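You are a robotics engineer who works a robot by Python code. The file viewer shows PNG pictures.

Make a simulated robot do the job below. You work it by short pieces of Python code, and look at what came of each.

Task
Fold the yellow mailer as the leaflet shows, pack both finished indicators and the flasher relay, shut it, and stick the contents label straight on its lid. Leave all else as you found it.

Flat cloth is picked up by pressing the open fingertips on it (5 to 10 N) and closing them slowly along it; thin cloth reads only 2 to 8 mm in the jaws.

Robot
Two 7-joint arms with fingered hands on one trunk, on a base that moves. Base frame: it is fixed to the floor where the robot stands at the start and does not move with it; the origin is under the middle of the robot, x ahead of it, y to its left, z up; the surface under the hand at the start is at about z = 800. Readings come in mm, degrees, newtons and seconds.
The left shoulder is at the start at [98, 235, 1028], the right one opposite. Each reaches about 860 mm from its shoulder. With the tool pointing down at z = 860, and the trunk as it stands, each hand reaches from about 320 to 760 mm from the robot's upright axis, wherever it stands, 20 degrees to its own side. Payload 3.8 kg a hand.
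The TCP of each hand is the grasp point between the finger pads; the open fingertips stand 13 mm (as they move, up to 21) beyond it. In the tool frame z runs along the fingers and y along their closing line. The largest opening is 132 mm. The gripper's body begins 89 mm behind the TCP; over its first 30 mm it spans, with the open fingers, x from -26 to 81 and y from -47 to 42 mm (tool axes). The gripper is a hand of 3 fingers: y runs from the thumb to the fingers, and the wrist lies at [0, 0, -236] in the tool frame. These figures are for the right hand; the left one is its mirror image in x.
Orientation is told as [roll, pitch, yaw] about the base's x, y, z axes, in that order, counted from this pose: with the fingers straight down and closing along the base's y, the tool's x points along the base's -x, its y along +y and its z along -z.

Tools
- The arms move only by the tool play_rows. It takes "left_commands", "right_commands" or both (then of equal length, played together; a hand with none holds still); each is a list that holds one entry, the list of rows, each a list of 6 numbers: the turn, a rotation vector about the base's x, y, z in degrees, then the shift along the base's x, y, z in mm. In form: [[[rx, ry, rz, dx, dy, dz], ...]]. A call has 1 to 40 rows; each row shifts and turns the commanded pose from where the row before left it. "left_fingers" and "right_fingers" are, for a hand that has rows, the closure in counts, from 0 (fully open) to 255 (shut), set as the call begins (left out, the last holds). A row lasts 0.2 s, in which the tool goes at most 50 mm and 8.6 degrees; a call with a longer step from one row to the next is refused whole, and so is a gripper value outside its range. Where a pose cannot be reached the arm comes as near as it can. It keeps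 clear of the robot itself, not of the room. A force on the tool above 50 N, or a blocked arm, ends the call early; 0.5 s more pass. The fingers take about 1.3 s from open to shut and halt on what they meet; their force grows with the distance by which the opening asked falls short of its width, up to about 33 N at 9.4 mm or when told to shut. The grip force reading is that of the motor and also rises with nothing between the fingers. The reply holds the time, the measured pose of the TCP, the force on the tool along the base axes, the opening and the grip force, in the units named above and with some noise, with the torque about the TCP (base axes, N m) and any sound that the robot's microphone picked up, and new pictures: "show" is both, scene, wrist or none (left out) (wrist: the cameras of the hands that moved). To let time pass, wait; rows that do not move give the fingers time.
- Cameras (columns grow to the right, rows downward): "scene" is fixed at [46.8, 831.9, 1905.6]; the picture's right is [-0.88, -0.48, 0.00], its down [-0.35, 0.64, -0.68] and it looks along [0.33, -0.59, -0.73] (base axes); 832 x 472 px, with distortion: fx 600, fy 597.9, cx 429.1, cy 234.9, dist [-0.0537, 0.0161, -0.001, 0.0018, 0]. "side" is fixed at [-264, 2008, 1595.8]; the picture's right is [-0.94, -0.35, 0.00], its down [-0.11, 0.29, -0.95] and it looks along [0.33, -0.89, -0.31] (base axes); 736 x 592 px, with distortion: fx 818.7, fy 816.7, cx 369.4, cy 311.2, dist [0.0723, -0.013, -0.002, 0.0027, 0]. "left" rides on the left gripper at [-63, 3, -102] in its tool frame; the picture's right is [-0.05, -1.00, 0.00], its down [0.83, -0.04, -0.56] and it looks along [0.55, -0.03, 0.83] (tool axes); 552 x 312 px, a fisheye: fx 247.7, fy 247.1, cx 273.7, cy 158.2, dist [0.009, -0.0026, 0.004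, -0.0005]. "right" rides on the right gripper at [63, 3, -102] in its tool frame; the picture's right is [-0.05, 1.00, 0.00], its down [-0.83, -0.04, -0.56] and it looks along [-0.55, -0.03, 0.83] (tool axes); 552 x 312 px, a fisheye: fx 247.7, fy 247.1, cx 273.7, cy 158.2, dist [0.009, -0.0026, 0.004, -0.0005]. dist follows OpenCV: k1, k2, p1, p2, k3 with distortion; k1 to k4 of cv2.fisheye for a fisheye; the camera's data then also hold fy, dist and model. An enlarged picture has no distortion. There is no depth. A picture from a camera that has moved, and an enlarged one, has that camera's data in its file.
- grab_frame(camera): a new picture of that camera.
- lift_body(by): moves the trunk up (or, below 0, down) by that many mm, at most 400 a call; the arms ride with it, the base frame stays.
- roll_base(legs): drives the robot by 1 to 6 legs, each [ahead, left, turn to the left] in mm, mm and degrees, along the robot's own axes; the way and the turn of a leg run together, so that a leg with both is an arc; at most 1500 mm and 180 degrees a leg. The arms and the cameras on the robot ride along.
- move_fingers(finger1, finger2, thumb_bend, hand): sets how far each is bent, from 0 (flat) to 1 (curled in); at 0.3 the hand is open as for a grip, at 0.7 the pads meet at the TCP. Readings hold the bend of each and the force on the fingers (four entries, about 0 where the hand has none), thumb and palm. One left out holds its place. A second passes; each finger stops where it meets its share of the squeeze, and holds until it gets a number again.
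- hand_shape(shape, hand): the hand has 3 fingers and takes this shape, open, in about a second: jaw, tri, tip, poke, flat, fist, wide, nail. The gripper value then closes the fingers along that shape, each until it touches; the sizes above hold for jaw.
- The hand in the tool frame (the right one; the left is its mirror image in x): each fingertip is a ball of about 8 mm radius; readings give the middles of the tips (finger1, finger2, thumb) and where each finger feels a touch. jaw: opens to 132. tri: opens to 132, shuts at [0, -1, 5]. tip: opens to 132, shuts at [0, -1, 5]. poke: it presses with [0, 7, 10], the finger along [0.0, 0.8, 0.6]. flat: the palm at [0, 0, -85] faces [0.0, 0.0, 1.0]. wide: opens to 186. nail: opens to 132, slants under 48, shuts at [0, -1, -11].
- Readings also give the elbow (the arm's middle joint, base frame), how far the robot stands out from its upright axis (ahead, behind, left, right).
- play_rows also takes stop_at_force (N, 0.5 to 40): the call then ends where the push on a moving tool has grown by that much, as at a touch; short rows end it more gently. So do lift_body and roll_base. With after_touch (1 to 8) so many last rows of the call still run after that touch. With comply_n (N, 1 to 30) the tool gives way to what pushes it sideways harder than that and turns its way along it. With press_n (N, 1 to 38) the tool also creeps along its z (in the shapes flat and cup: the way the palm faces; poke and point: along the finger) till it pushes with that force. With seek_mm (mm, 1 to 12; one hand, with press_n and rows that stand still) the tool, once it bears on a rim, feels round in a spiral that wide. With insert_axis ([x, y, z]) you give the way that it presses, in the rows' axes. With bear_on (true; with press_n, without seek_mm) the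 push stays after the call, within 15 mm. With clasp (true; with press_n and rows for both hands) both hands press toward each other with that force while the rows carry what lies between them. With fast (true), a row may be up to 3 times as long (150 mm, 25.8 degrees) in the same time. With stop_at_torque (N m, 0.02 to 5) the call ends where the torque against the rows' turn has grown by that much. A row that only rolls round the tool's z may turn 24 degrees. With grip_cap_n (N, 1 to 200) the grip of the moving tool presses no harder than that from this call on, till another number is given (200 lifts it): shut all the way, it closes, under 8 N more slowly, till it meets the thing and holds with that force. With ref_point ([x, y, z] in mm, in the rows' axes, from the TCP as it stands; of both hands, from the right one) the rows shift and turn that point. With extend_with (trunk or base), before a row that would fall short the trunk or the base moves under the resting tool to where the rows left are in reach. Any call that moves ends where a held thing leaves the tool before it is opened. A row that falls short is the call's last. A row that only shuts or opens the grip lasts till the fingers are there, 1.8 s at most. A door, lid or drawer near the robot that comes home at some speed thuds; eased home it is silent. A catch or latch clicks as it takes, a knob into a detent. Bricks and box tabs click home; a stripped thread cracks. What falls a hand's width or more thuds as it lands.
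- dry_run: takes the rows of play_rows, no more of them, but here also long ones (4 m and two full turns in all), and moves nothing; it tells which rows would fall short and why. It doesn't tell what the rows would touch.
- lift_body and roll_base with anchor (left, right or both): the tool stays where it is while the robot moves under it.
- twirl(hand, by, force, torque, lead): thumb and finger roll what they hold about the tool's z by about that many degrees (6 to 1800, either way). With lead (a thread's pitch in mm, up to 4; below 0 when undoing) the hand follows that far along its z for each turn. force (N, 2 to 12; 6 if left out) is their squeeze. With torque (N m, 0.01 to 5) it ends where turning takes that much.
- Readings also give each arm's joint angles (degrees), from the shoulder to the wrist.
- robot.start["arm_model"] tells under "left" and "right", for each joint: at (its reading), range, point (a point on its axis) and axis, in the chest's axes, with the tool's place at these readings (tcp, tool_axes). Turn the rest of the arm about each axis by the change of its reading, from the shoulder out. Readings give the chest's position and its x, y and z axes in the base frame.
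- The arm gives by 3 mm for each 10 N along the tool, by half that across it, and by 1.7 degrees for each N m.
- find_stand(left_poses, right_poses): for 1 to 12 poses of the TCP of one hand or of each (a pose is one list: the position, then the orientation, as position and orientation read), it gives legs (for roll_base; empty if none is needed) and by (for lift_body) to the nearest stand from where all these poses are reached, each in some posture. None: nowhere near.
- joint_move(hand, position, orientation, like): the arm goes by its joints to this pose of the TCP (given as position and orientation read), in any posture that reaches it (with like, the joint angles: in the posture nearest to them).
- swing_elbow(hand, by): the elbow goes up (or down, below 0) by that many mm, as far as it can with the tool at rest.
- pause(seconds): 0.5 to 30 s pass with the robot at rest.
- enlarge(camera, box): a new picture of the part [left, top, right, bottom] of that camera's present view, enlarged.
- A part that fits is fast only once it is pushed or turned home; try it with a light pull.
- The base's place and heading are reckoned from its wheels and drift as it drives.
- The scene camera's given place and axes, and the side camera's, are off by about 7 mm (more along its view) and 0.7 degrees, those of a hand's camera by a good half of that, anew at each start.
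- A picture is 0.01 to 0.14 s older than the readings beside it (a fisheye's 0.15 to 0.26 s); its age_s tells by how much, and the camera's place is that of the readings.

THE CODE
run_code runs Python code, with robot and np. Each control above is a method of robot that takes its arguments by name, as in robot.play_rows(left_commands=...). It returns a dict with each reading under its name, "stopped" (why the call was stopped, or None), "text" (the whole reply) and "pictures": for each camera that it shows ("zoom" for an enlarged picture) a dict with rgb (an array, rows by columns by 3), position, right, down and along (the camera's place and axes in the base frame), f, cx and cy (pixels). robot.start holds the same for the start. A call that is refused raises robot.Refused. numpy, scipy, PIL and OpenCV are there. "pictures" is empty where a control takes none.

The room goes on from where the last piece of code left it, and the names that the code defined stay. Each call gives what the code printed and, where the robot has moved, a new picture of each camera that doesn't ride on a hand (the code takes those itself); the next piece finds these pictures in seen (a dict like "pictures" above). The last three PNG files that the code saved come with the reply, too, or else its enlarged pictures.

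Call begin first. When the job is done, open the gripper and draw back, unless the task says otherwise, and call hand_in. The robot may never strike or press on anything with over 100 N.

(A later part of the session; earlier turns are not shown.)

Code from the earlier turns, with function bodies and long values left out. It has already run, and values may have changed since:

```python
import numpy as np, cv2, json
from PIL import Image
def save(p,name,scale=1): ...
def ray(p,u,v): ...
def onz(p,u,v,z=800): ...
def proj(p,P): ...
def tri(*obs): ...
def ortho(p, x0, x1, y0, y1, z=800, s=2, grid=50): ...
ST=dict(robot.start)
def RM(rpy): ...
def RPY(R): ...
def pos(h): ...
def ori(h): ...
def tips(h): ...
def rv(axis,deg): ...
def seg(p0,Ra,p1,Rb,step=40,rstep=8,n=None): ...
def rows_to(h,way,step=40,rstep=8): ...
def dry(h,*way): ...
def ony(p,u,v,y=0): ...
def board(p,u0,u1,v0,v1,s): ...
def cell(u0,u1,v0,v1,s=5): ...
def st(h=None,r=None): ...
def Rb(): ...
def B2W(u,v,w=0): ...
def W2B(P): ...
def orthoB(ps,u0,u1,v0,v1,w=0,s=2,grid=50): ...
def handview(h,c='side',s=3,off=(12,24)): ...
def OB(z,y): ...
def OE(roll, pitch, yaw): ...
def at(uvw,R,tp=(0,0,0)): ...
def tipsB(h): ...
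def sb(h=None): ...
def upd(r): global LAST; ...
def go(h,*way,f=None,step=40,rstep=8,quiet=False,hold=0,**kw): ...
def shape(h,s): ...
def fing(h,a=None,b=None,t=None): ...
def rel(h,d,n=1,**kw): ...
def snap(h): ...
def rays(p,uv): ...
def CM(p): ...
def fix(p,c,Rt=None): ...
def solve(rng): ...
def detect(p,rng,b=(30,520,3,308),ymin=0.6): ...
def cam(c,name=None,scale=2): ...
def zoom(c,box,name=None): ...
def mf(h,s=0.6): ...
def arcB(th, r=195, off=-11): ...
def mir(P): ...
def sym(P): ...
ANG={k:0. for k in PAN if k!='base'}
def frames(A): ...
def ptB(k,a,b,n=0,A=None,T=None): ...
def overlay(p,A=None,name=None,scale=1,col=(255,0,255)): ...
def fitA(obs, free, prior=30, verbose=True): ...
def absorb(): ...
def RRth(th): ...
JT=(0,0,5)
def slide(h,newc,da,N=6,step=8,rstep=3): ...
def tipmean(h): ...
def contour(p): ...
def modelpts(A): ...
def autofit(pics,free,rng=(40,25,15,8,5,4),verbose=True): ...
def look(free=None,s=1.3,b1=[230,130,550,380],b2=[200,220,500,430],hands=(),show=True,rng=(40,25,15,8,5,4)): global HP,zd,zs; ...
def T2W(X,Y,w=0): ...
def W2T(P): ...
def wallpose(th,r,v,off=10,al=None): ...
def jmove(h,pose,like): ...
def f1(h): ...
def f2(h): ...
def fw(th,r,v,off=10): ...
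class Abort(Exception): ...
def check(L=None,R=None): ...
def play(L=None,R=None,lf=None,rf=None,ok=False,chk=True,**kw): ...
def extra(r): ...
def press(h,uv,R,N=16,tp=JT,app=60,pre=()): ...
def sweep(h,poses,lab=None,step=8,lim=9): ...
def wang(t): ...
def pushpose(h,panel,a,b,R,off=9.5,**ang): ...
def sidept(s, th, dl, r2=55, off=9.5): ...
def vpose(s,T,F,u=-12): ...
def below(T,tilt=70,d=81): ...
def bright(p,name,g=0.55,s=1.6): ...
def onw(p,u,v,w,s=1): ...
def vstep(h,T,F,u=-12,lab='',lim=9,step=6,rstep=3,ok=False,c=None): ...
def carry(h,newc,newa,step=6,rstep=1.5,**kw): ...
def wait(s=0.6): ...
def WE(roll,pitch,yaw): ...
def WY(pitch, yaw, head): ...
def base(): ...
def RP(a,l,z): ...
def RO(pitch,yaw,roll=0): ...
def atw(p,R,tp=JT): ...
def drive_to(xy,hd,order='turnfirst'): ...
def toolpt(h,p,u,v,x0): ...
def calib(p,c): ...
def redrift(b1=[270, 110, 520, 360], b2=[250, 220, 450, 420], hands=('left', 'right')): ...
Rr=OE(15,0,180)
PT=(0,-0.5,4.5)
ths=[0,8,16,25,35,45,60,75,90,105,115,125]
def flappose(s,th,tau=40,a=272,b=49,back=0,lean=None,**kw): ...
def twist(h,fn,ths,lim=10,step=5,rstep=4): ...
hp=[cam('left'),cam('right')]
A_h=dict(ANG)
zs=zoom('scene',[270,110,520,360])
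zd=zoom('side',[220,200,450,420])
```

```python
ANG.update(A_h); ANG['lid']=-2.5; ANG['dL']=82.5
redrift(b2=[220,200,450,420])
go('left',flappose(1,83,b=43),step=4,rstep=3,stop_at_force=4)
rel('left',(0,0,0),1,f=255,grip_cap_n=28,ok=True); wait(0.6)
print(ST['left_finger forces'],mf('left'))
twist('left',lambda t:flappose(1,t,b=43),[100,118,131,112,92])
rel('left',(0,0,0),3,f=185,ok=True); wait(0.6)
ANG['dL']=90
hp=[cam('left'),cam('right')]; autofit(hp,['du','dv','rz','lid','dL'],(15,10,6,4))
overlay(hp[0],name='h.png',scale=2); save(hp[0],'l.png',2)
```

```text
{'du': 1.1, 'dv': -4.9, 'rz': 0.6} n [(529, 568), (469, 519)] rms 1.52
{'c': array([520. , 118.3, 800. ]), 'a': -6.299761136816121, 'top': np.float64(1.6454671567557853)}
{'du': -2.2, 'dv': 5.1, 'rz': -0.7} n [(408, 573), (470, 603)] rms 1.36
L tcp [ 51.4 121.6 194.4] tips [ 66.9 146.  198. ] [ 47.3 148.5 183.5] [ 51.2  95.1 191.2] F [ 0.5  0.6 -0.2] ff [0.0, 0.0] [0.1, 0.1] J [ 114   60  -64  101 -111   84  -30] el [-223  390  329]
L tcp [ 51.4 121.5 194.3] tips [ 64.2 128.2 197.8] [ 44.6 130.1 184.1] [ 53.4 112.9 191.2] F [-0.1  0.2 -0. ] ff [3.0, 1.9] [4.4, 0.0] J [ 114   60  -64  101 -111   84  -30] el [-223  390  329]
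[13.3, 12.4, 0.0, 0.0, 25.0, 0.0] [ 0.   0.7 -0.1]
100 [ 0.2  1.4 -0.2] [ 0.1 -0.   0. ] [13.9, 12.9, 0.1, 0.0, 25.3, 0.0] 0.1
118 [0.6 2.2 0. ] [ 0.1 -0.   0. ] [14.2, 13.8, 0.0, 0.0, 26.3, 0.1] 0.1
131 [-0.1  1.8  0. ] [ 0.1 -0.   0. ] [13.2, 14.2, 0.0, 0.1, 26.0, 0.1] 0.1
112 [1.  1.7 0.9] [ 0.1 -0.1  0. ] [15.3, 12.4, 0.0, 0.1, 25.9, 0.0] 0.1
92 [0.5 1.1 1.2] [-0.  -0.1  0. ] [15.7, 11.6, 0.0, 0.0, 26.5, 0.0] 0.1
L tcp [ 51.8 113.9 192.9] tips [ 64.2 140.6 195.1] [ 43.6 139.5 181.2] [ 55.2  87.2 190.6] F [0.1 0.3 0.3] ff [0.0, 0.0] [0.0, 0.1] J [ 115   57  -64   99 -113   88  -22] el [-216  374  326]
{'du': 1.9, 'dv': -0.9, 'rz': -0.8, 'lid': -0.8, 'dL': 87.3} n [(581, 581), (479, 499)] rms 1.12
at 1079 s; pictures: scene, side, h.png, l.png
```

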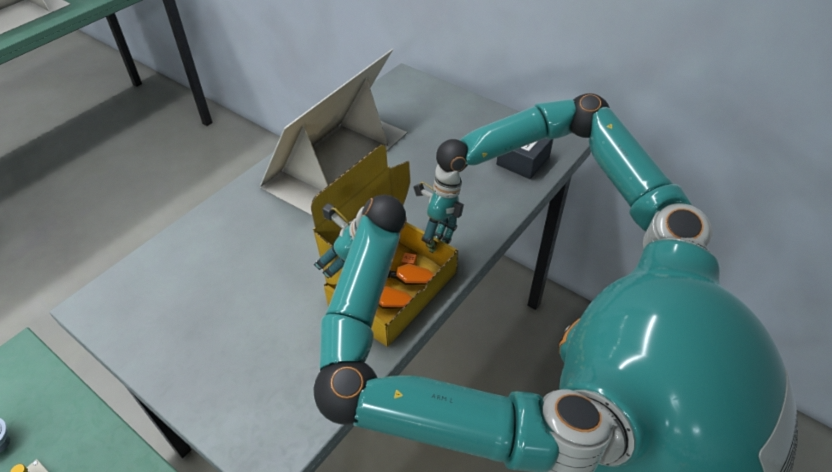

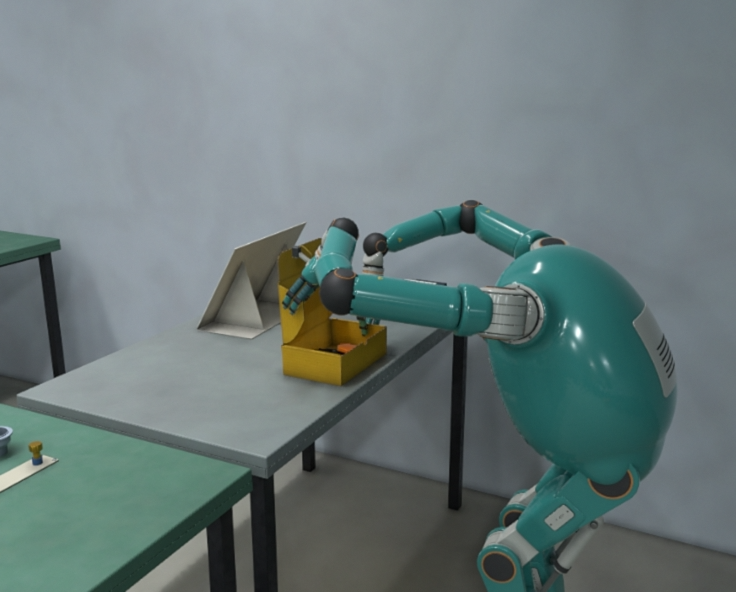

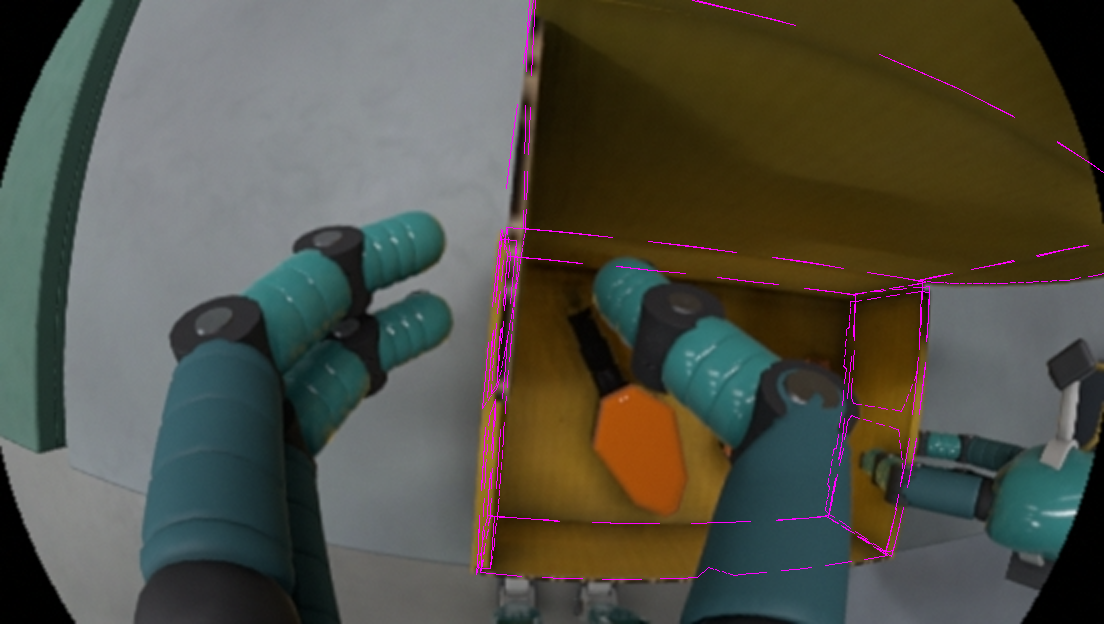

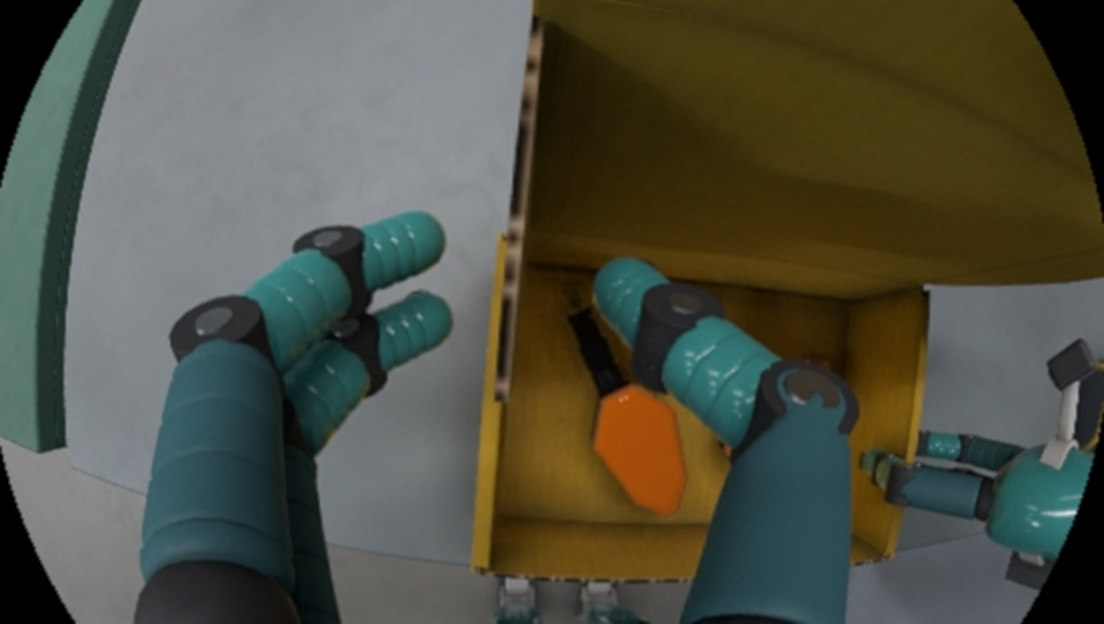

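```python
absorb(); ANG['dL']=88.5
go('left',flappose(1,92,b=43,back=70),step=10,stop_at_force=4)
go('left',at((-10,270,190),OE(-35,0,-50),JT),step=25)
rel('left',(0,0,0),1,f=0,ok=True,quiet=True); shape('left','wide'); print(ST['left_fingertips'],ST['left_grip_width'])
WT=np.array([0,0,np.mean(np.array(ST['left_fingertips'])[:,2])])
for rl in (-45,-60):
    Rw=OE(rl,0,-90)
    way=[at((0,220,110),Rw,WT),at((0,160,50),Rw,WT),at((0,110,45),Rw,WT)]
    try: check(L=rows_to('left',way,40,8)); print(rl,'ok',(Rb().T@Rw).round(2))
    except Exception as e: print(rl,e)
```

```text
{'c': array([521.7, 117.2, 800. ]), 'a': -7.103168916801926, 'top': np.float64(1.6454671567557853)}
L tcp [  4.7 112.8 248.4] tips [ 17.1 139.4 251.4] [ -2.9 138.6 236.5] [  8.1  86.1 246.1] F [ 0.1 -0.4  0.1] ff [0.1, 0.0] [0.0, 0.0] J [ 120   60  -60  107 -109   94  -18] el [-234  383  356]
L tcp [-10.  276.1 192.7] tips [ 18.  278.8 184. ] [  2.  294.6 173.4] [-30.2 259.7 199.9] F [-0.8 -0.3 -0.1] ff [0.0, 0.0] [0.1, 0.0] J [  98   73  -44   69  -62   98 -116] el [-284  461  288]
[[-11.6, 101.6, -11.9], [11.6, 101.8, -11.0], [0.7, -101.1, -14.6]] 184.8
-45 ok [[-0.   1.   0. ]
 [ 0.7  0.  -0.7]
 [-0.7 -0.  -0.7]]
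-60 ok [[-0.   1.  -0. ]
 [ 0.5  0.  -0.9]
 [-0.9 -0.  -0.5]]
at 1086 s; pictures: scene, side
```

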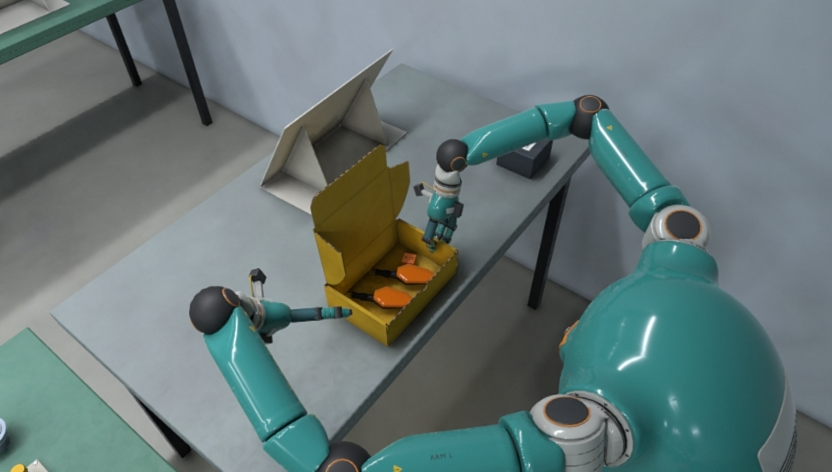

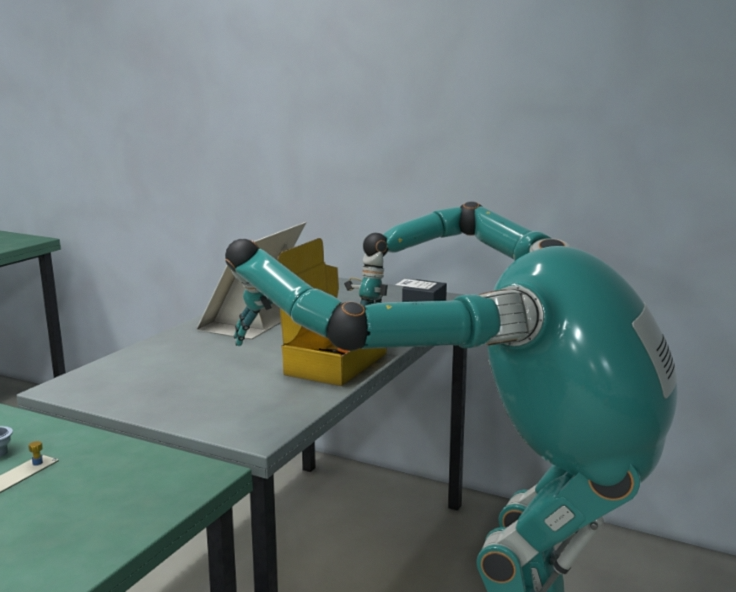

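```python
shape('left','jaw')
Rl=OE(-18,-10,0)
go('left',at((-60,200,170),OE(-25,-8,-15),JT),at((-58,127,112),Rl,JT),f=195,step=25,stop_at_force=4)
wait(0.5)
hp=[cam('left'),cam('right')]; autofit(hp,['du','dv','rz'],(10,6,4)); absorb()
Image.fromarray(np.hstack([overlay(p,scale=1.7) for p in hp])).save('h.png')
go('left',at((-55,124,56),Rl,JT),step=10,stop_at_force=4)
rel('right',(0,0,0),2,f=195,ok=True)
rel('left',(0,0,0),1,f=255,grip_cap_n=20,ok=True); wait(0.6); print(ST['left_grip_width'],ST['left_gripper_force'],mf('left'))
go('right',at((-28,-135,125),Rr,JT),step=10,stop_at_force=4)
p0=flappose(-1,0,b=43)
way=[at((-10,-265,210),OE(10,-8,235),JT),at((85,-235,215),p0[1],JT),flappose(-1,0,b=43,back=55)]+[flappose(-1,t,b=43) for t in ths+[131]]
check(R=rows_to('right',way,40,8)); print('ok')
```

```text
L tcp [-57.3 127.1 116.3] tips [-45.6 147.8 106.5] [-68.2 146.5 102.7] [-55.9 101.9 120.8] F [-1.1  0.1 -0.8] ff [0.0, 0.0] [0.0, 0.1] J [100  68 -56 108 -86  79 -27] el [-265  440  286]
{'du': -2.0, 'dv': -0.1, 'rz': 0.1} n [(470, 470), (466, 466)] rms 1.29
{'c': array([519.7, 117.3, 800. ]), 'a': -7.022283131972559, 'top': np.float64(1.6454671567557853)}
L tcp [-55.8 124.5  62.4] tips [-43.9 145.1  52.5] [-66.5 143.9  48.6] [-54.5  99.3  67.2] F [ 0.2  0.3 -0.2] ff [0.0, 0.1] [0.0, 0.1] J [ 94  67 -58 109 -92  74 -27] el [-264  443  260]
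R tcp [ -26.7 -124.8   59.8] tips [ -14.4 -145.4   48.7] [ -38.6 -145.6   49.3] [ -26.3 -101.1   62.5] F [-0.1 -0.2 -0.8] ff [0.0, 0.0] [0.1, 0.0] J [119  64 -91  93 -69  67 -38] el [-220 -408  342]
L tcp [-55.8 124.9  62.2] tips [-43.7 137.6  55.9] [-66.9 137.2  52.3] [-54.4 116.4  61.8] F [0.1 0.1 0.1] ff [8.4, 7.1] [15.6, 0.1] J [ 94  67 -58 109 -92  74 -27] el [-264  443  260]
10.5 20.2 [-0.   0.6 -0. ]
R tcp [ -30.  -135.5  130.3] tips [ -17.7 -156.1  119.2] [ -41.9 -156.3  119.8] [ -29.6 -111.8  133. ] F [-0.2 -0.  -0.5] ff [0.0, 0.0] [0.1, 0.1] J [124  67 -88  92 -65  75 -39] el [-230 -414  368]
ok
at 1106 s; pictures: scene, side, h.png
```

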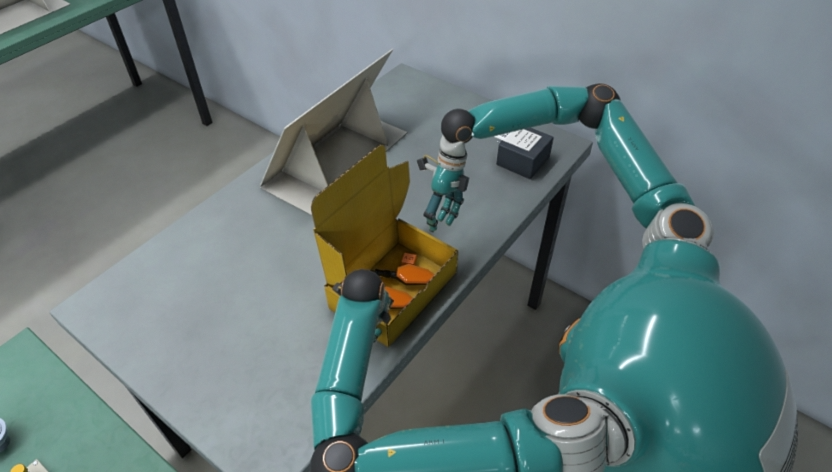

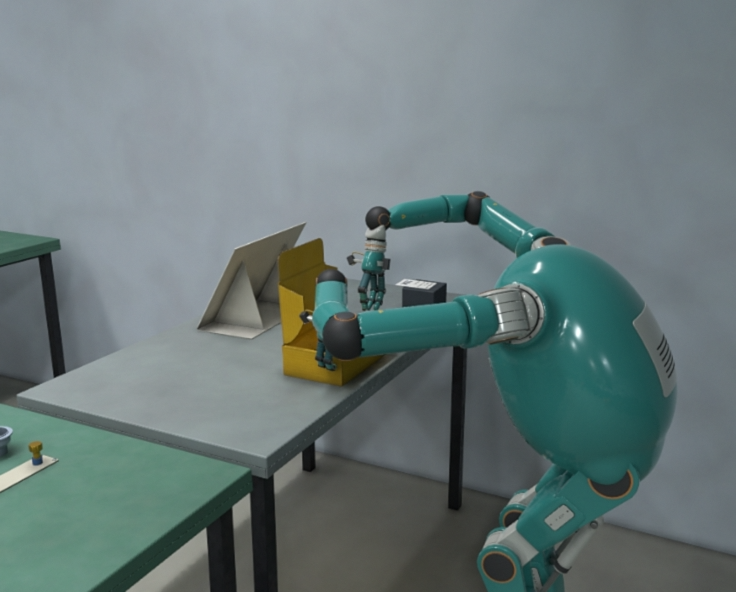

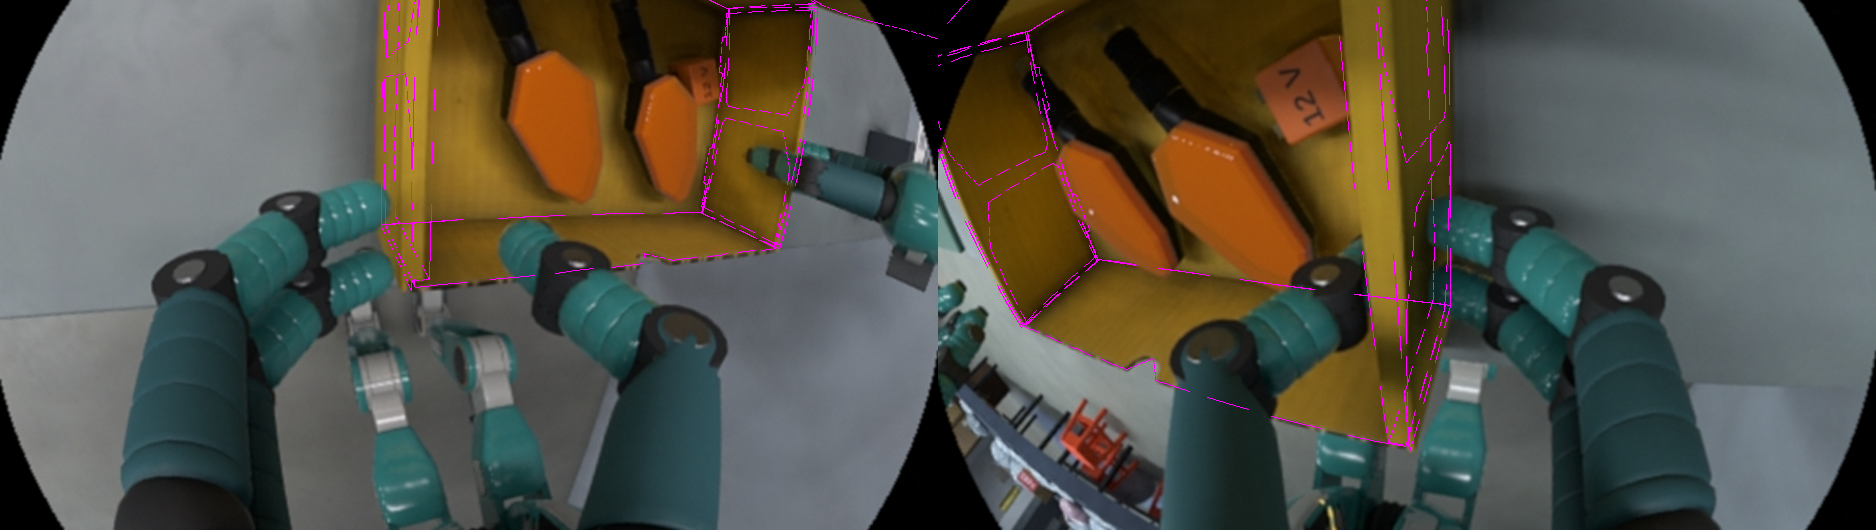

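```python
go('right',*way[:3],f=180,step=20,stop_at_force=4)
go('right',way[3],step=8,stop_at_force=3); wait(0.6)
hp=[cam('left'),cam('right')]; autofit(hp,['du','dv','rz','lid','dR'],(10,6,4)); absorb()
Image.fromarray(np.hstack([overlay(p,scale=1.7) for p in hp])).save('h.png')
look(None,b1=[270,110,520,360],b2=[220,200,450,420])
```

```text
R tcp [  96.9 -196.1  232.2] tips [ 125.7 -187.9  239.8] [ 123.5 -207.5  226.4] [  70.4 -188.4  223.7] F [-0.4  0.3  0.1] ff [0.1, 0.0] [0.1, 0.0] J [ 118   71  -72   67  -54   70 -150] el [-243 -440  344]
R tcp [  93.3 -164.   190.4] tips [ 122.2 -156.   198. ] [ 119.8 -175.5  184.6] [  66.9 -156.2  181.9] F [ 0.1 -0.2 -0.4] ff [0.0, 0.1] [0.1, 0.0] J [ 114   70  -73   74  -57   62 -145] el [-240 -438  327]
{'du': 1.1, 'dv': 0.8, 'rz': 0.1, 'lid': -0.5, 'dR': -2.0} n [(491, 491), (643, 644)] rms 0.97
{'c': array([520.9, 118. , 800. ]), 'a': -6.873955049596572, 'top': np.float64(1.6454671567557853)}
at 1122 s; pictures: scene, side, h.png, z.png, z2.png
```

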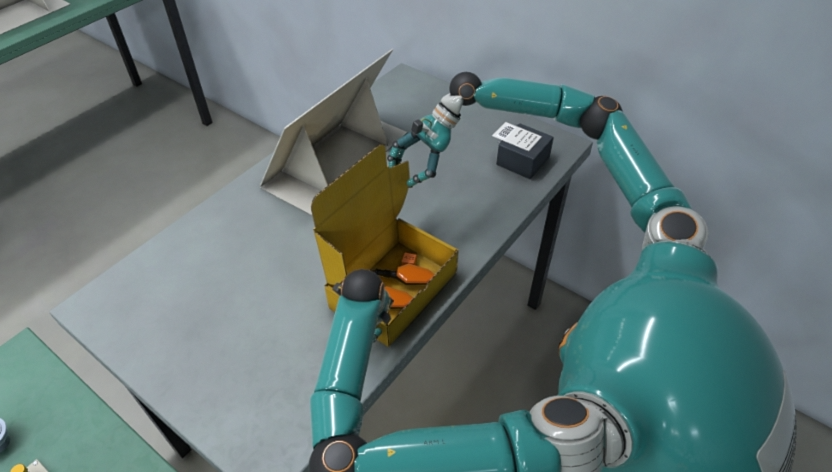

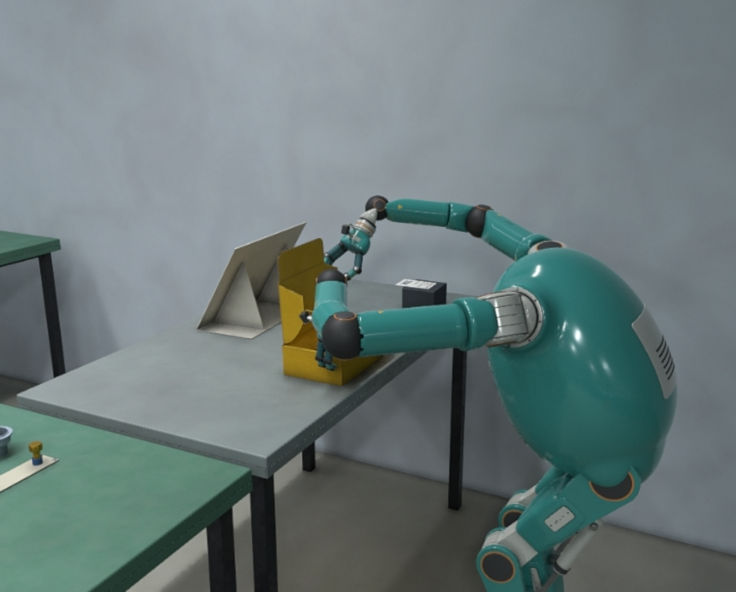

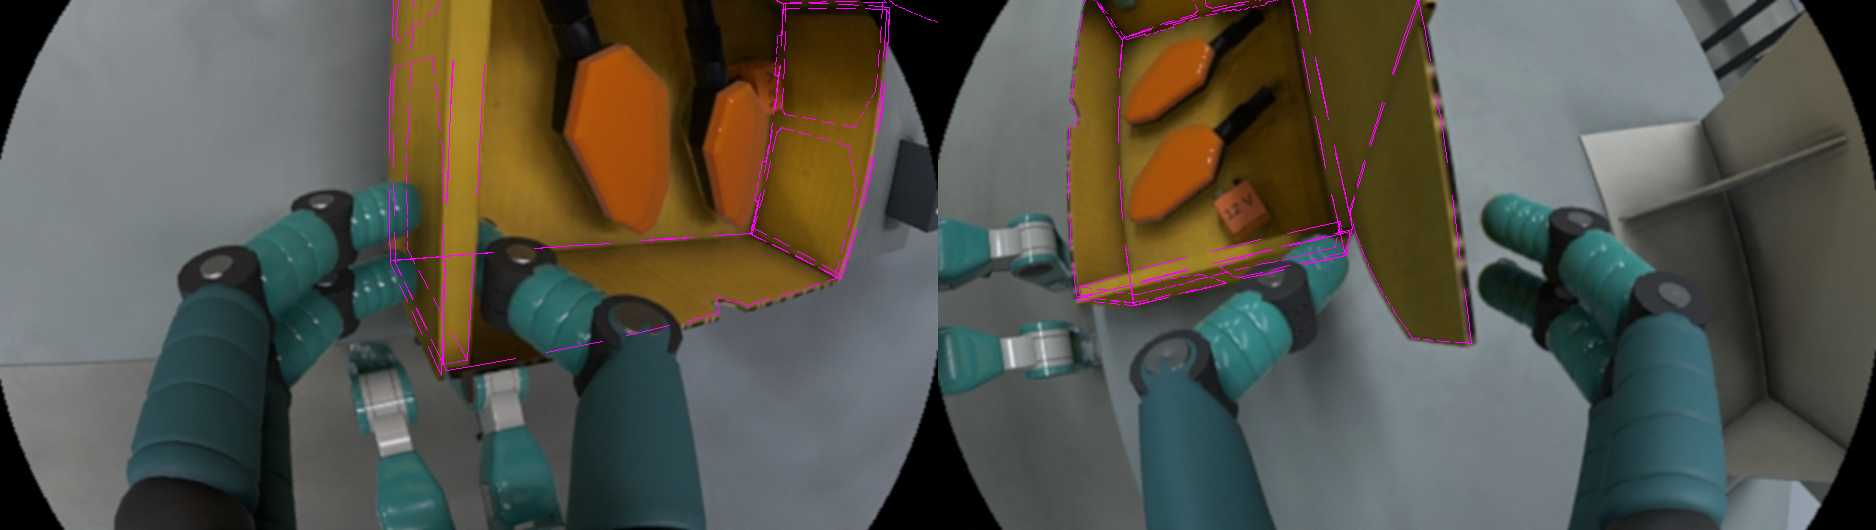

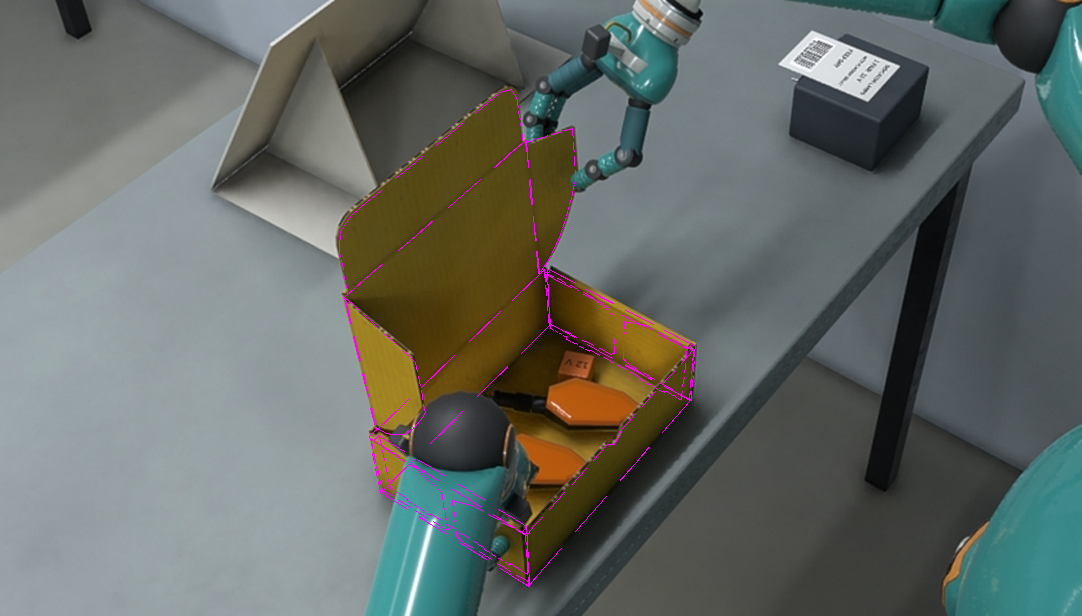

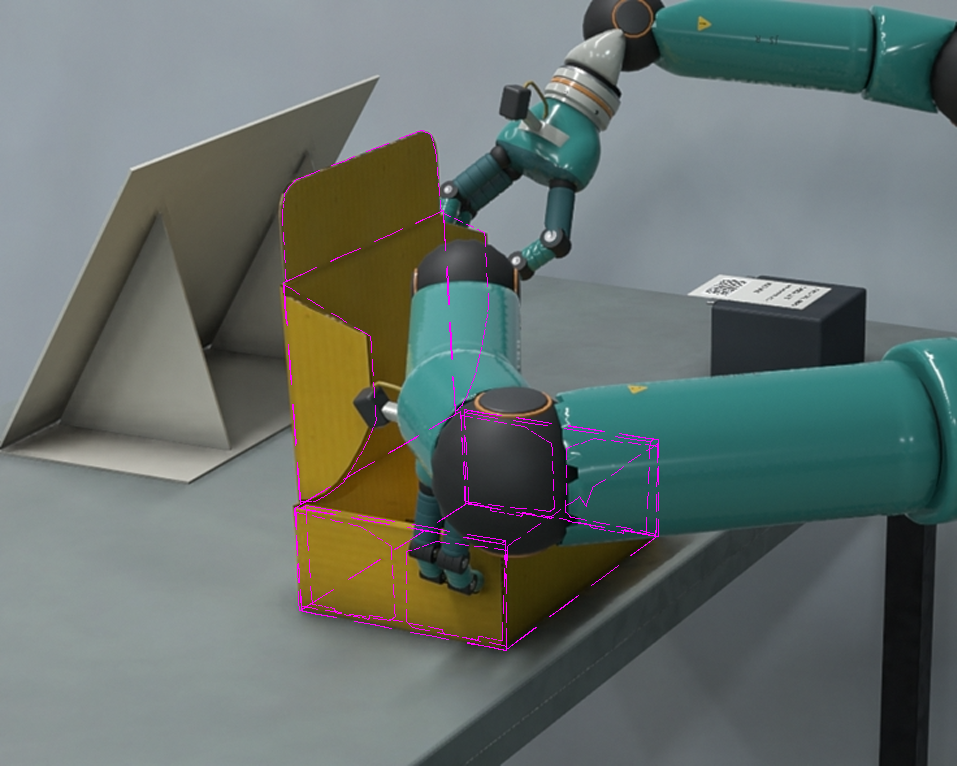

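```python
go('right',flappose(-1,0,b=43),step=4,stop_at_force=3)
rel('right',(0,0,0),1,f=255,grip_cap_n=28,ok=True); wait(0.6)
print(ST['right_finger forces'],mf('right'))
twist('right',lambda t:flappose(-1,t,b=43),[8,16,25,35,45,60,75,90,105,118,130,112,92])
rel('right',(0,0,0),3,f=185,ok=True); wait(0.6)
ANG['dR']=88
hp=[cam('right'),cam('left')]; autofit(hp,['du','dv','rz','lid','dR'],(15,10,6,4))
overlay(hp[0],name='h.png',scale=2); save(hp[0],'r.png',2)
```

```text
R tcp [  91.5 -161.5  189.9] tips [ 120.4 -153.5  197.5] [ 118.  -173.1  184.1] [  65.1 -153.6  181.4] F [0.5 0.2 0.5] ff [0.1, 0.1] [0.0, 0.1] J [ 114   70  -73   74  -57   62 -145] el [-236 -438  328]
R tcp [  91.4 -161.4  189.5] tips [  99.9 -149.8  194.4] [  98.8 -169.4  179.2] [  85.1 -157.6  185.2] F [-0.  -0.2  0.2] ff [7.4, 5.9] [13.5, 0.0] J [ 114   70  -73   74  -57   62 -145] el [-236 -438  328]
[13.0, 11.5, 0.1, 0.0, 24.9, 0.1] [-0.4  0.7  0. ]
8 [-0.4  0.4 -0.2] [-0.   0.   0.1] [12.9, 12.9, 0.1, 0.0, 26.0, 0.0] 0.0
16 [ 0.3 -1.7 -0.2] [0.  0.  0.1] [12.9, 13.7, 0.1, 0.1, 25.9, 0.1] 0.0
25 [-0.1 -1.1 -0.7] [-0.   0.   0.1] [12.7, 14.6, 0.0, 0.0, 26.9, 0.1] 0.0
35 [ 0.7 -2.3  0.6] [-0.  -0.   0.1] [12.6, 14.7, 0.0, 0.1, 25.7, 0.0] 0.0
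45 [ 0.5 -2.3  0.2] [-0.  -0.1  0.1] [12.7, 15.4, 0.0, 0.0, 26.2, 0.1] 0.0
60 [ 0.8 -2.2  0.4] [-0. -0.  0.] [13.5, 14.9, 0.0, 0.0, 25.7, 0.1] 0.0
75 [ 1.1 -2.1  0.6] [-0.  -0.1 -0. ] [13.1, 14.6, 0.0, 0.1, 25.4, 0.0] 0.0
90 [ 1.2 -3.1  0.5] [-0.1 -0.1 -0.1] [14.3, 13.6, 0.1, 0.0, 24.9, 0.0] 0.0
105 [ 1.  -2.9  0.3] [-0.1 -0.1 -0. ] [13.5, 14.0, 0.0, 0.1, 24.6, 0.0] 0.0
118 [ 1.1 -3.   0.8] [-0.2 -0.1 -0. ] [13.4, 14.1, 0.0, 0.0, 24.9, 0.0] 0.0
130 [ 0.4 -1.7 -0.8] [-0.1  0.   0. ] [12.3, 15.9, 0.1, 0.1, 27.1, 0.0] 0.0
112 [ 1.  -2.2  0.3] [-0.1 -0.1 -0. ] [13.9, 14.3, 0.0, 0.1, 26.2, 0.0] 0.0
92 [ 0.2 -1.  -0.2] [ 0. -0.  0.] [13.7, 12.9, 0.0, 0.0, 25.3, 0.0] 0.0
R tcp [  47.  -115.5  194. ] tips [  59.  -141.9  197.4] [  40.1 -140.8  181.5] [ 50.9 -87.9 191.1] F [ 0.1 -0.4 -0.2] ff [0.0, 0.0] [0.0, 0.1] J [ 133   62  -89  104 -106   75  -12] el [-222 -381  398]
{'du': 2.1, 'dv': 2.1, 'rz': -0.3, 'lid': 2.0, 'dR': 80.8} n [(588, 675), (482, 482)] rms 1.36
at 1150 s; pictures: scene, side, h.png, r.png
```

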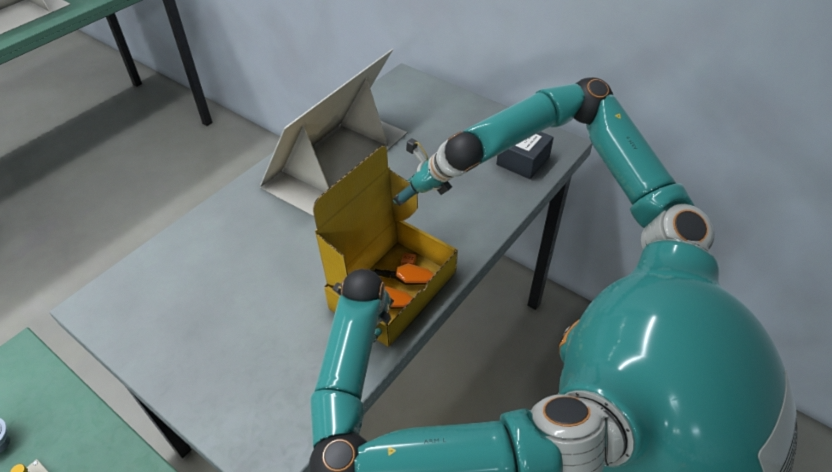

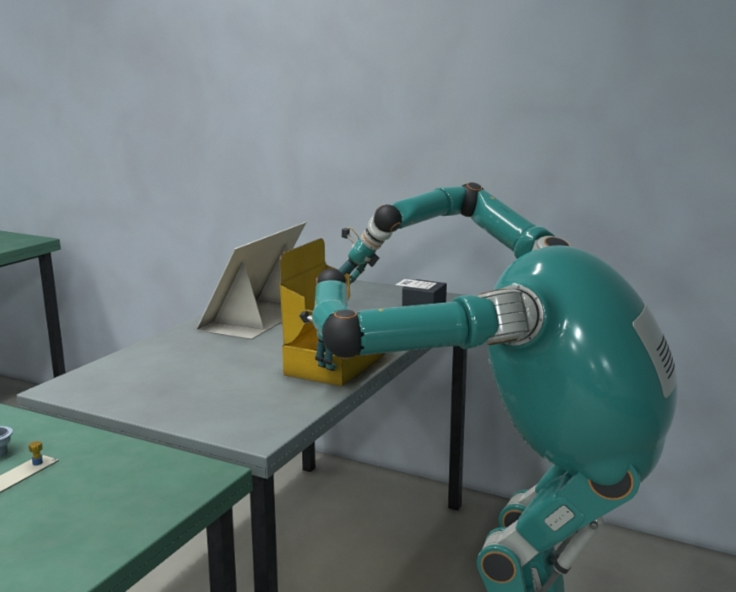

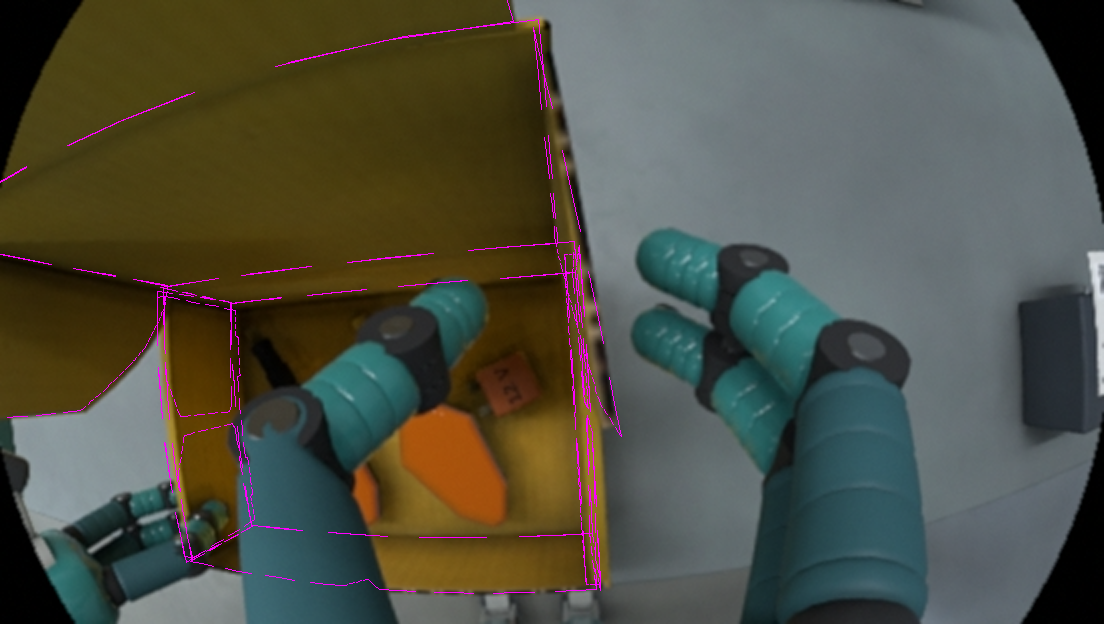

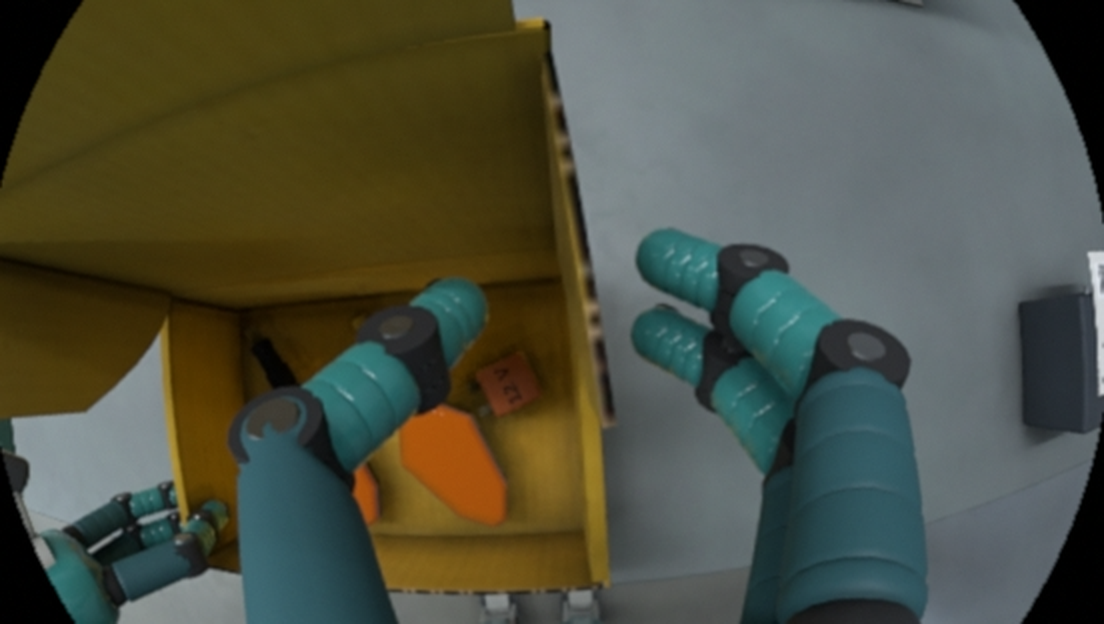

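```python
absorb(); ANG['lid']=1.0
go('right',flappose(-1,85,b=43),step=4,rstep=3,stop_at_force=4)
rel('right',(0,0,0),1,f=255,grip_cap_n=28,ok=True); wait(0.6)
twist('right',lambda t:flappose(-1,t,b=43),[100,118,134,112,92])
rel('right',(0,0,0),3,f=185,ok=True); wait(0.6)
ANG['dR']=88
hp=[cam('right'),cam('left')]; autofit(hp,['du','dv','rz','lid','dR'],(15,10,6,4))
overlay(hp[0],name='h.png',scale=2); save(hp[0],'r.png',2)
```

```text
{'c': array([523.2, 119.8, 800. ]), 'a': -7.190162149337787, 'top': np.float64(1.6454671567557853)}
R tcp [  44.2 -119.4  190.6] tips [  58.8 -144.3  194.9] [  40.3 -145.5  178.5] [ 45.3 -91.6 187.2] F [ 0.2 -0.3 -0.8] ff [0.0, 0.0] [0.1, 0.0] J [ 132   64  -89  107 -108   72  -16] el [-230 -398  394]
R tcp [  44.3 -119.6  190.3] tips [  57.8 -126.9  193.6] [  38.7 -128.6  179.5] [  45.5 -113.8  187.3] F [ 0.1 -0.4  0.3] ff [8.6, 8.1] [16.3, 0.0] J [ 132   64  -89  107 -108   72  -16] el [-228 -396  395]
100 [ 0.7 -0.9  0.1] [-0.1 -0.  -0. ] [13.0, 13.4, 0.0, 0.0, 25.3, 0.0] 0.6
118 [ 0.5 -1.7 -0.2] [-0.1  0.  -0. ] [12.6, 15.3, 0.0, 0.1, 26.5, 0.0] 0.6
134 [ 0.3 -1.5  0.3] [-0.1  0.1  0.1] [12.2, 15.6, 0.0, 0.0, 26.3, 0.0] 0.8
112 [ 0.6 -1.5  0. ] [-0.  0. -0.] [13.7, 13.8, 0.0, 0.0, 26.2, 0.0] 0.9
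92 [ 0.3 -1.   0.1] [-0.1 -0.  -0. ] [14.0, 12.2, 0.1, 0.1, 24.9, 0.0] 0.6
R tcp [  46.3 -113.   191. ] tips [  58.4 -138.9  194.4] [  38.9 -138.7  179.2] [ 50.2 -86.3 188.6] F [ 0.1 -0.3 -0.1] ff [0.0, 0.0] [0.0, 0.0] J [ 133   62  -89  105 -108   74  -10] el [-225 -385  394]
{'du': 0.1, 'dv': -1.9, 'rz': 0.7, 'lid': 2.0, 'dR': 91.1} n [(671, 699), (476, 478)] rms 1.49
at 1165 s; pictures: scene, side, h.png, r.png
```

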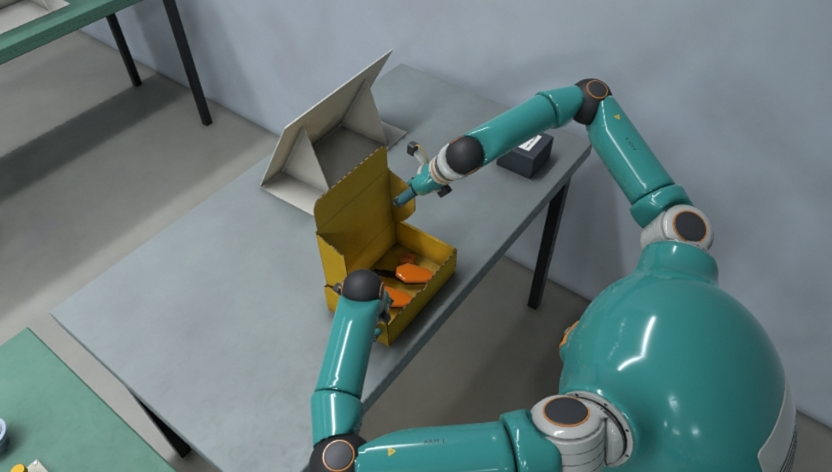

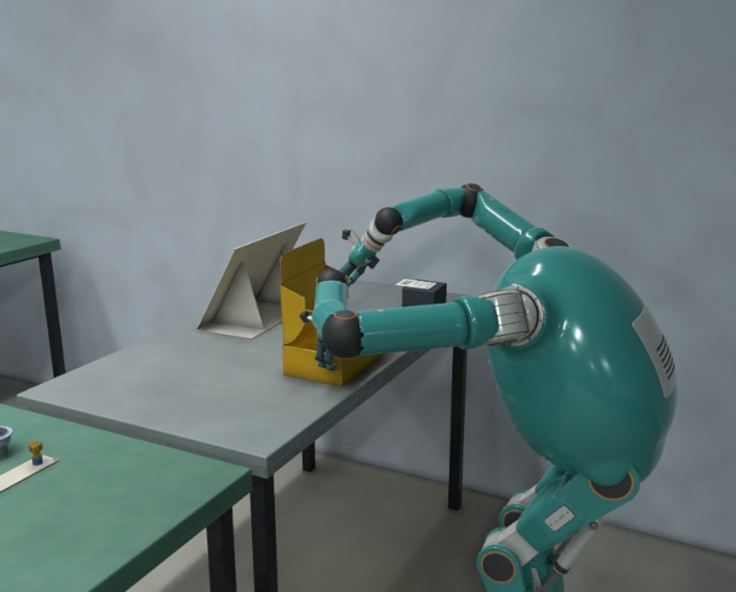

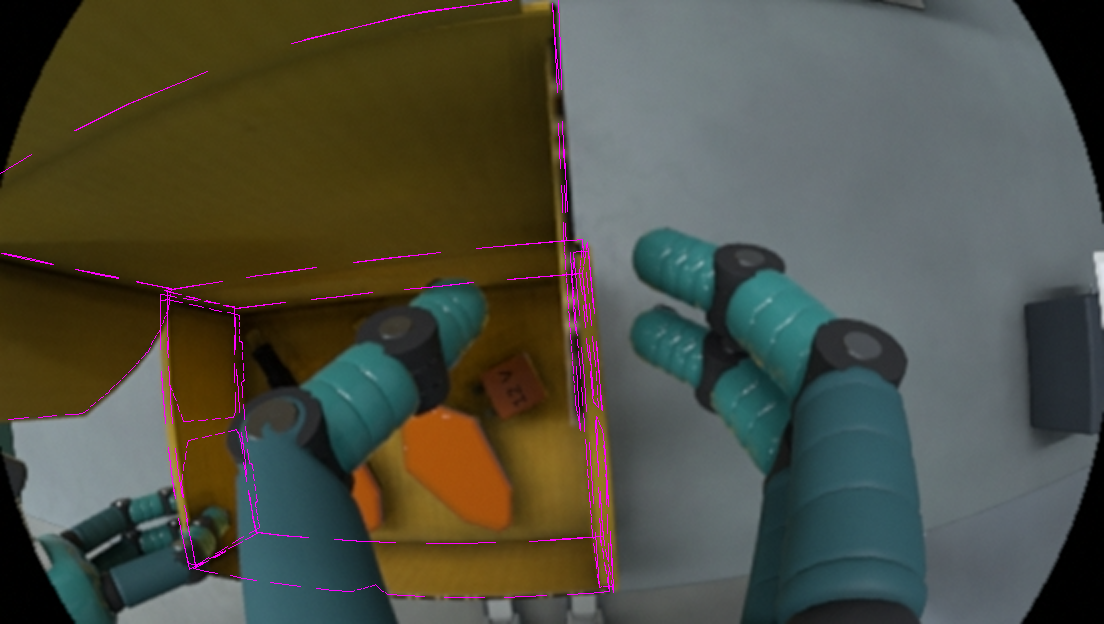

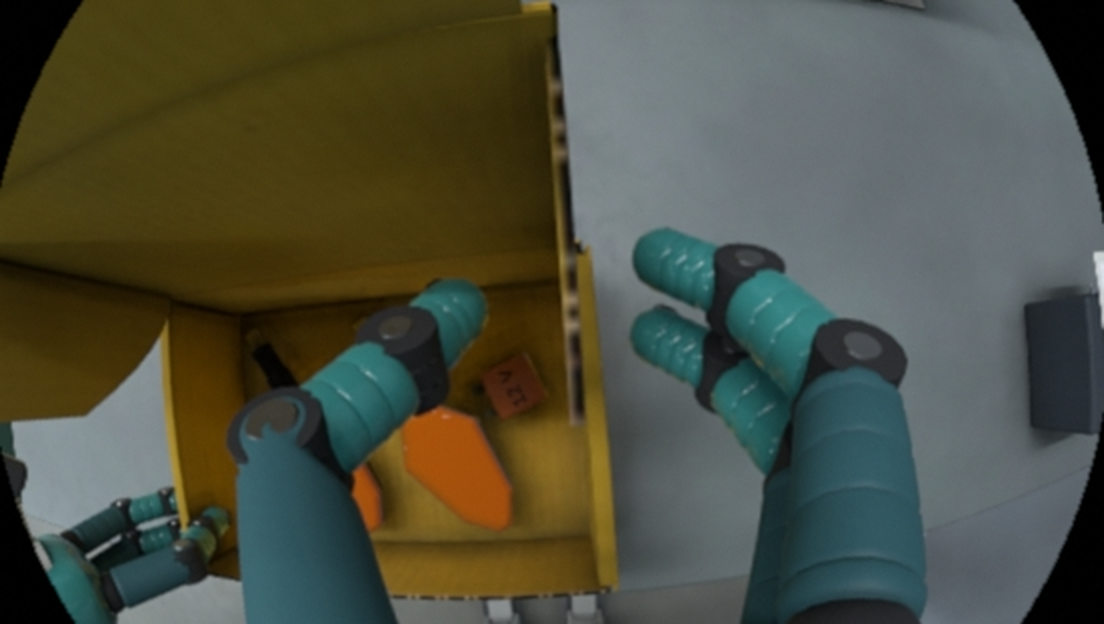

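```python
absorb()
def tuckpose(th,tau=47,r=47,v=-63,back=0,lean=None,**kw):
    A=dict(ANG); A['tuck']=th; A.update(kw)
    R,t=frames(A)['tuck']; d=R[:,0]; n=-R[:,1]; m=-R[:,2]
    if lean is None: lean=np.interp(th,[0,20,100],[15,15,-12])
    z0=-(np.cos(np.radians(tau))*d+np.sin(np.radians(tau))*n)
    c,sn=np.cos(np.radians(lean)),np.sin(np.radians(lean)); z=c*z0+sn*m; y=c*m-sn*z0
    P=ptB('tuck',331+r,v,0,A)-z0*back
    return at(P,OB(z,y),PT)
ANG['tuck']=0
tt=[8,16,25,35,45,58,70,82,92,100]
p0=tuckpose(0)
way=[flappose(-1,92,b=43,back=70),at((5,-140,330),OE(30,-25,235),JT),tuckpose(0,back=65),tuckpose(0)]+[tuckpose(t) for t in tt]
for w_ in way: print(W2B(w_[0]).round(0),(Rb().T@w_[1][:,2]).round(2),(Rb().T@w_[1][:,1]).round(2))
check(R=rows_to('right',way,40,8)); print('ok')
go('right',way[0],step=10,stop_at_force=4)
go('right',*way[1:3],step=20,stop_at_force=4)
go('right',way[3],step=8,stop_at_force=3); wait(0.6)
look(['lid','tuck'],b1=[270,90,520,360],b2=[220,170,450,420],hands=('right',),rng=(10,6,4))
```

```text
{'c': array([523. , 117.9, 800. ]), 'a': -6.51869975496708, 'top': np.float64(1.6454671567557853)}
[  -2. -114.  244.] [ 0.6 -0.  -0.8] [-0. -1. -0.]
[   3. -142.  334.] [ 0.4  0.5 -0.8] [ 0.7 -0.7  0. ]
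[  88. -113.  339.] [ 0.3  0.7 -0.7] [ 1.  -0.2  0.2]
[ 88. -66. 295.] [ 0.3  0.7 -0.7] [ 1.  -0.2  0.2]
[ 81. -66. 295.] [ 0.3  0.7 -0.6] [ 0.9 -0.2  0.3]
[ 74. -66. 293.] [ 0.4  0.7 -0.6] [ 0.9 -0.2  0.4]
[ 67. -66. 290.] [ 0.5  0.7 -0.5] [ 0.8 -0.2  0.6]
[ 60. -66. 286.] [ 0.5  0.7 -0.5] [ 0.7 -0.1  0.7]
[ 53. -66. 281.] [ 0.6  0.7 -0.4] [ 0.7 -0.1  0.8]
[ 46. -66. 272.] [ 0.6  0.7 -0.3] [ 0.5 -0.   0.9]
[ 42. -66. 263.] [ 0.6  0.7 -0.3] [0.4 0.  0.9]
[ 39. -66. 254.] [ 0.7  0.7 -0.2] [0.2 0.1 1. ]
[ 39. -66. 245.] [ 0.7  0.7 -0.1] [0.1 0.1 1. ]
[ 39. -66. 238.] [ 0.7  0.7 -0.1] [-0.   0.1  1. ]
ok
R tcp [  -3.8 -114.1  244.8] tips [   8.  -140.   248.7] [ -11.1 -139.8  233.1] [  0.2 -87.5 242.2] F [ 0.2  0.5 -0.7] ff [0.1, 0.1] [0.1, 0.0] J [ 139   66  -87  113 -103   81   -8] el [-253 -393  423]
R tcp [  89.7 -115.6  338.7] tips [ 115.7 -108.4  348.7] [ 116.  -125.5  330.8] [  64.8 -107.2  332. ] F [-1.3 -0.2 -0.3] ff [0.0, 0.1] [0.0, 0.1] J [ 124   61  -64   59  -55   76 -142] el [-225 -385  374]
R tcp [ 85.9 -66.6 295.4] tips [112.  -59.7 305.3] [112.1 -76.7 287.5] [ 61.1 -58.  288.8] F [ 0.  -0.1  0.8] ff [0.1, 0.1] [0.0, 0.1] J [ 121   59  -65   67  -59   67 -136] el [-214 -384  354]
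{'lid': 0.3, 'tuck': 3.7} n [(886, 997), (643, 771), (536, 632)] rms 1.47
at 1180 s; pictures: scene, side, z.png, z2.png, h.png
```

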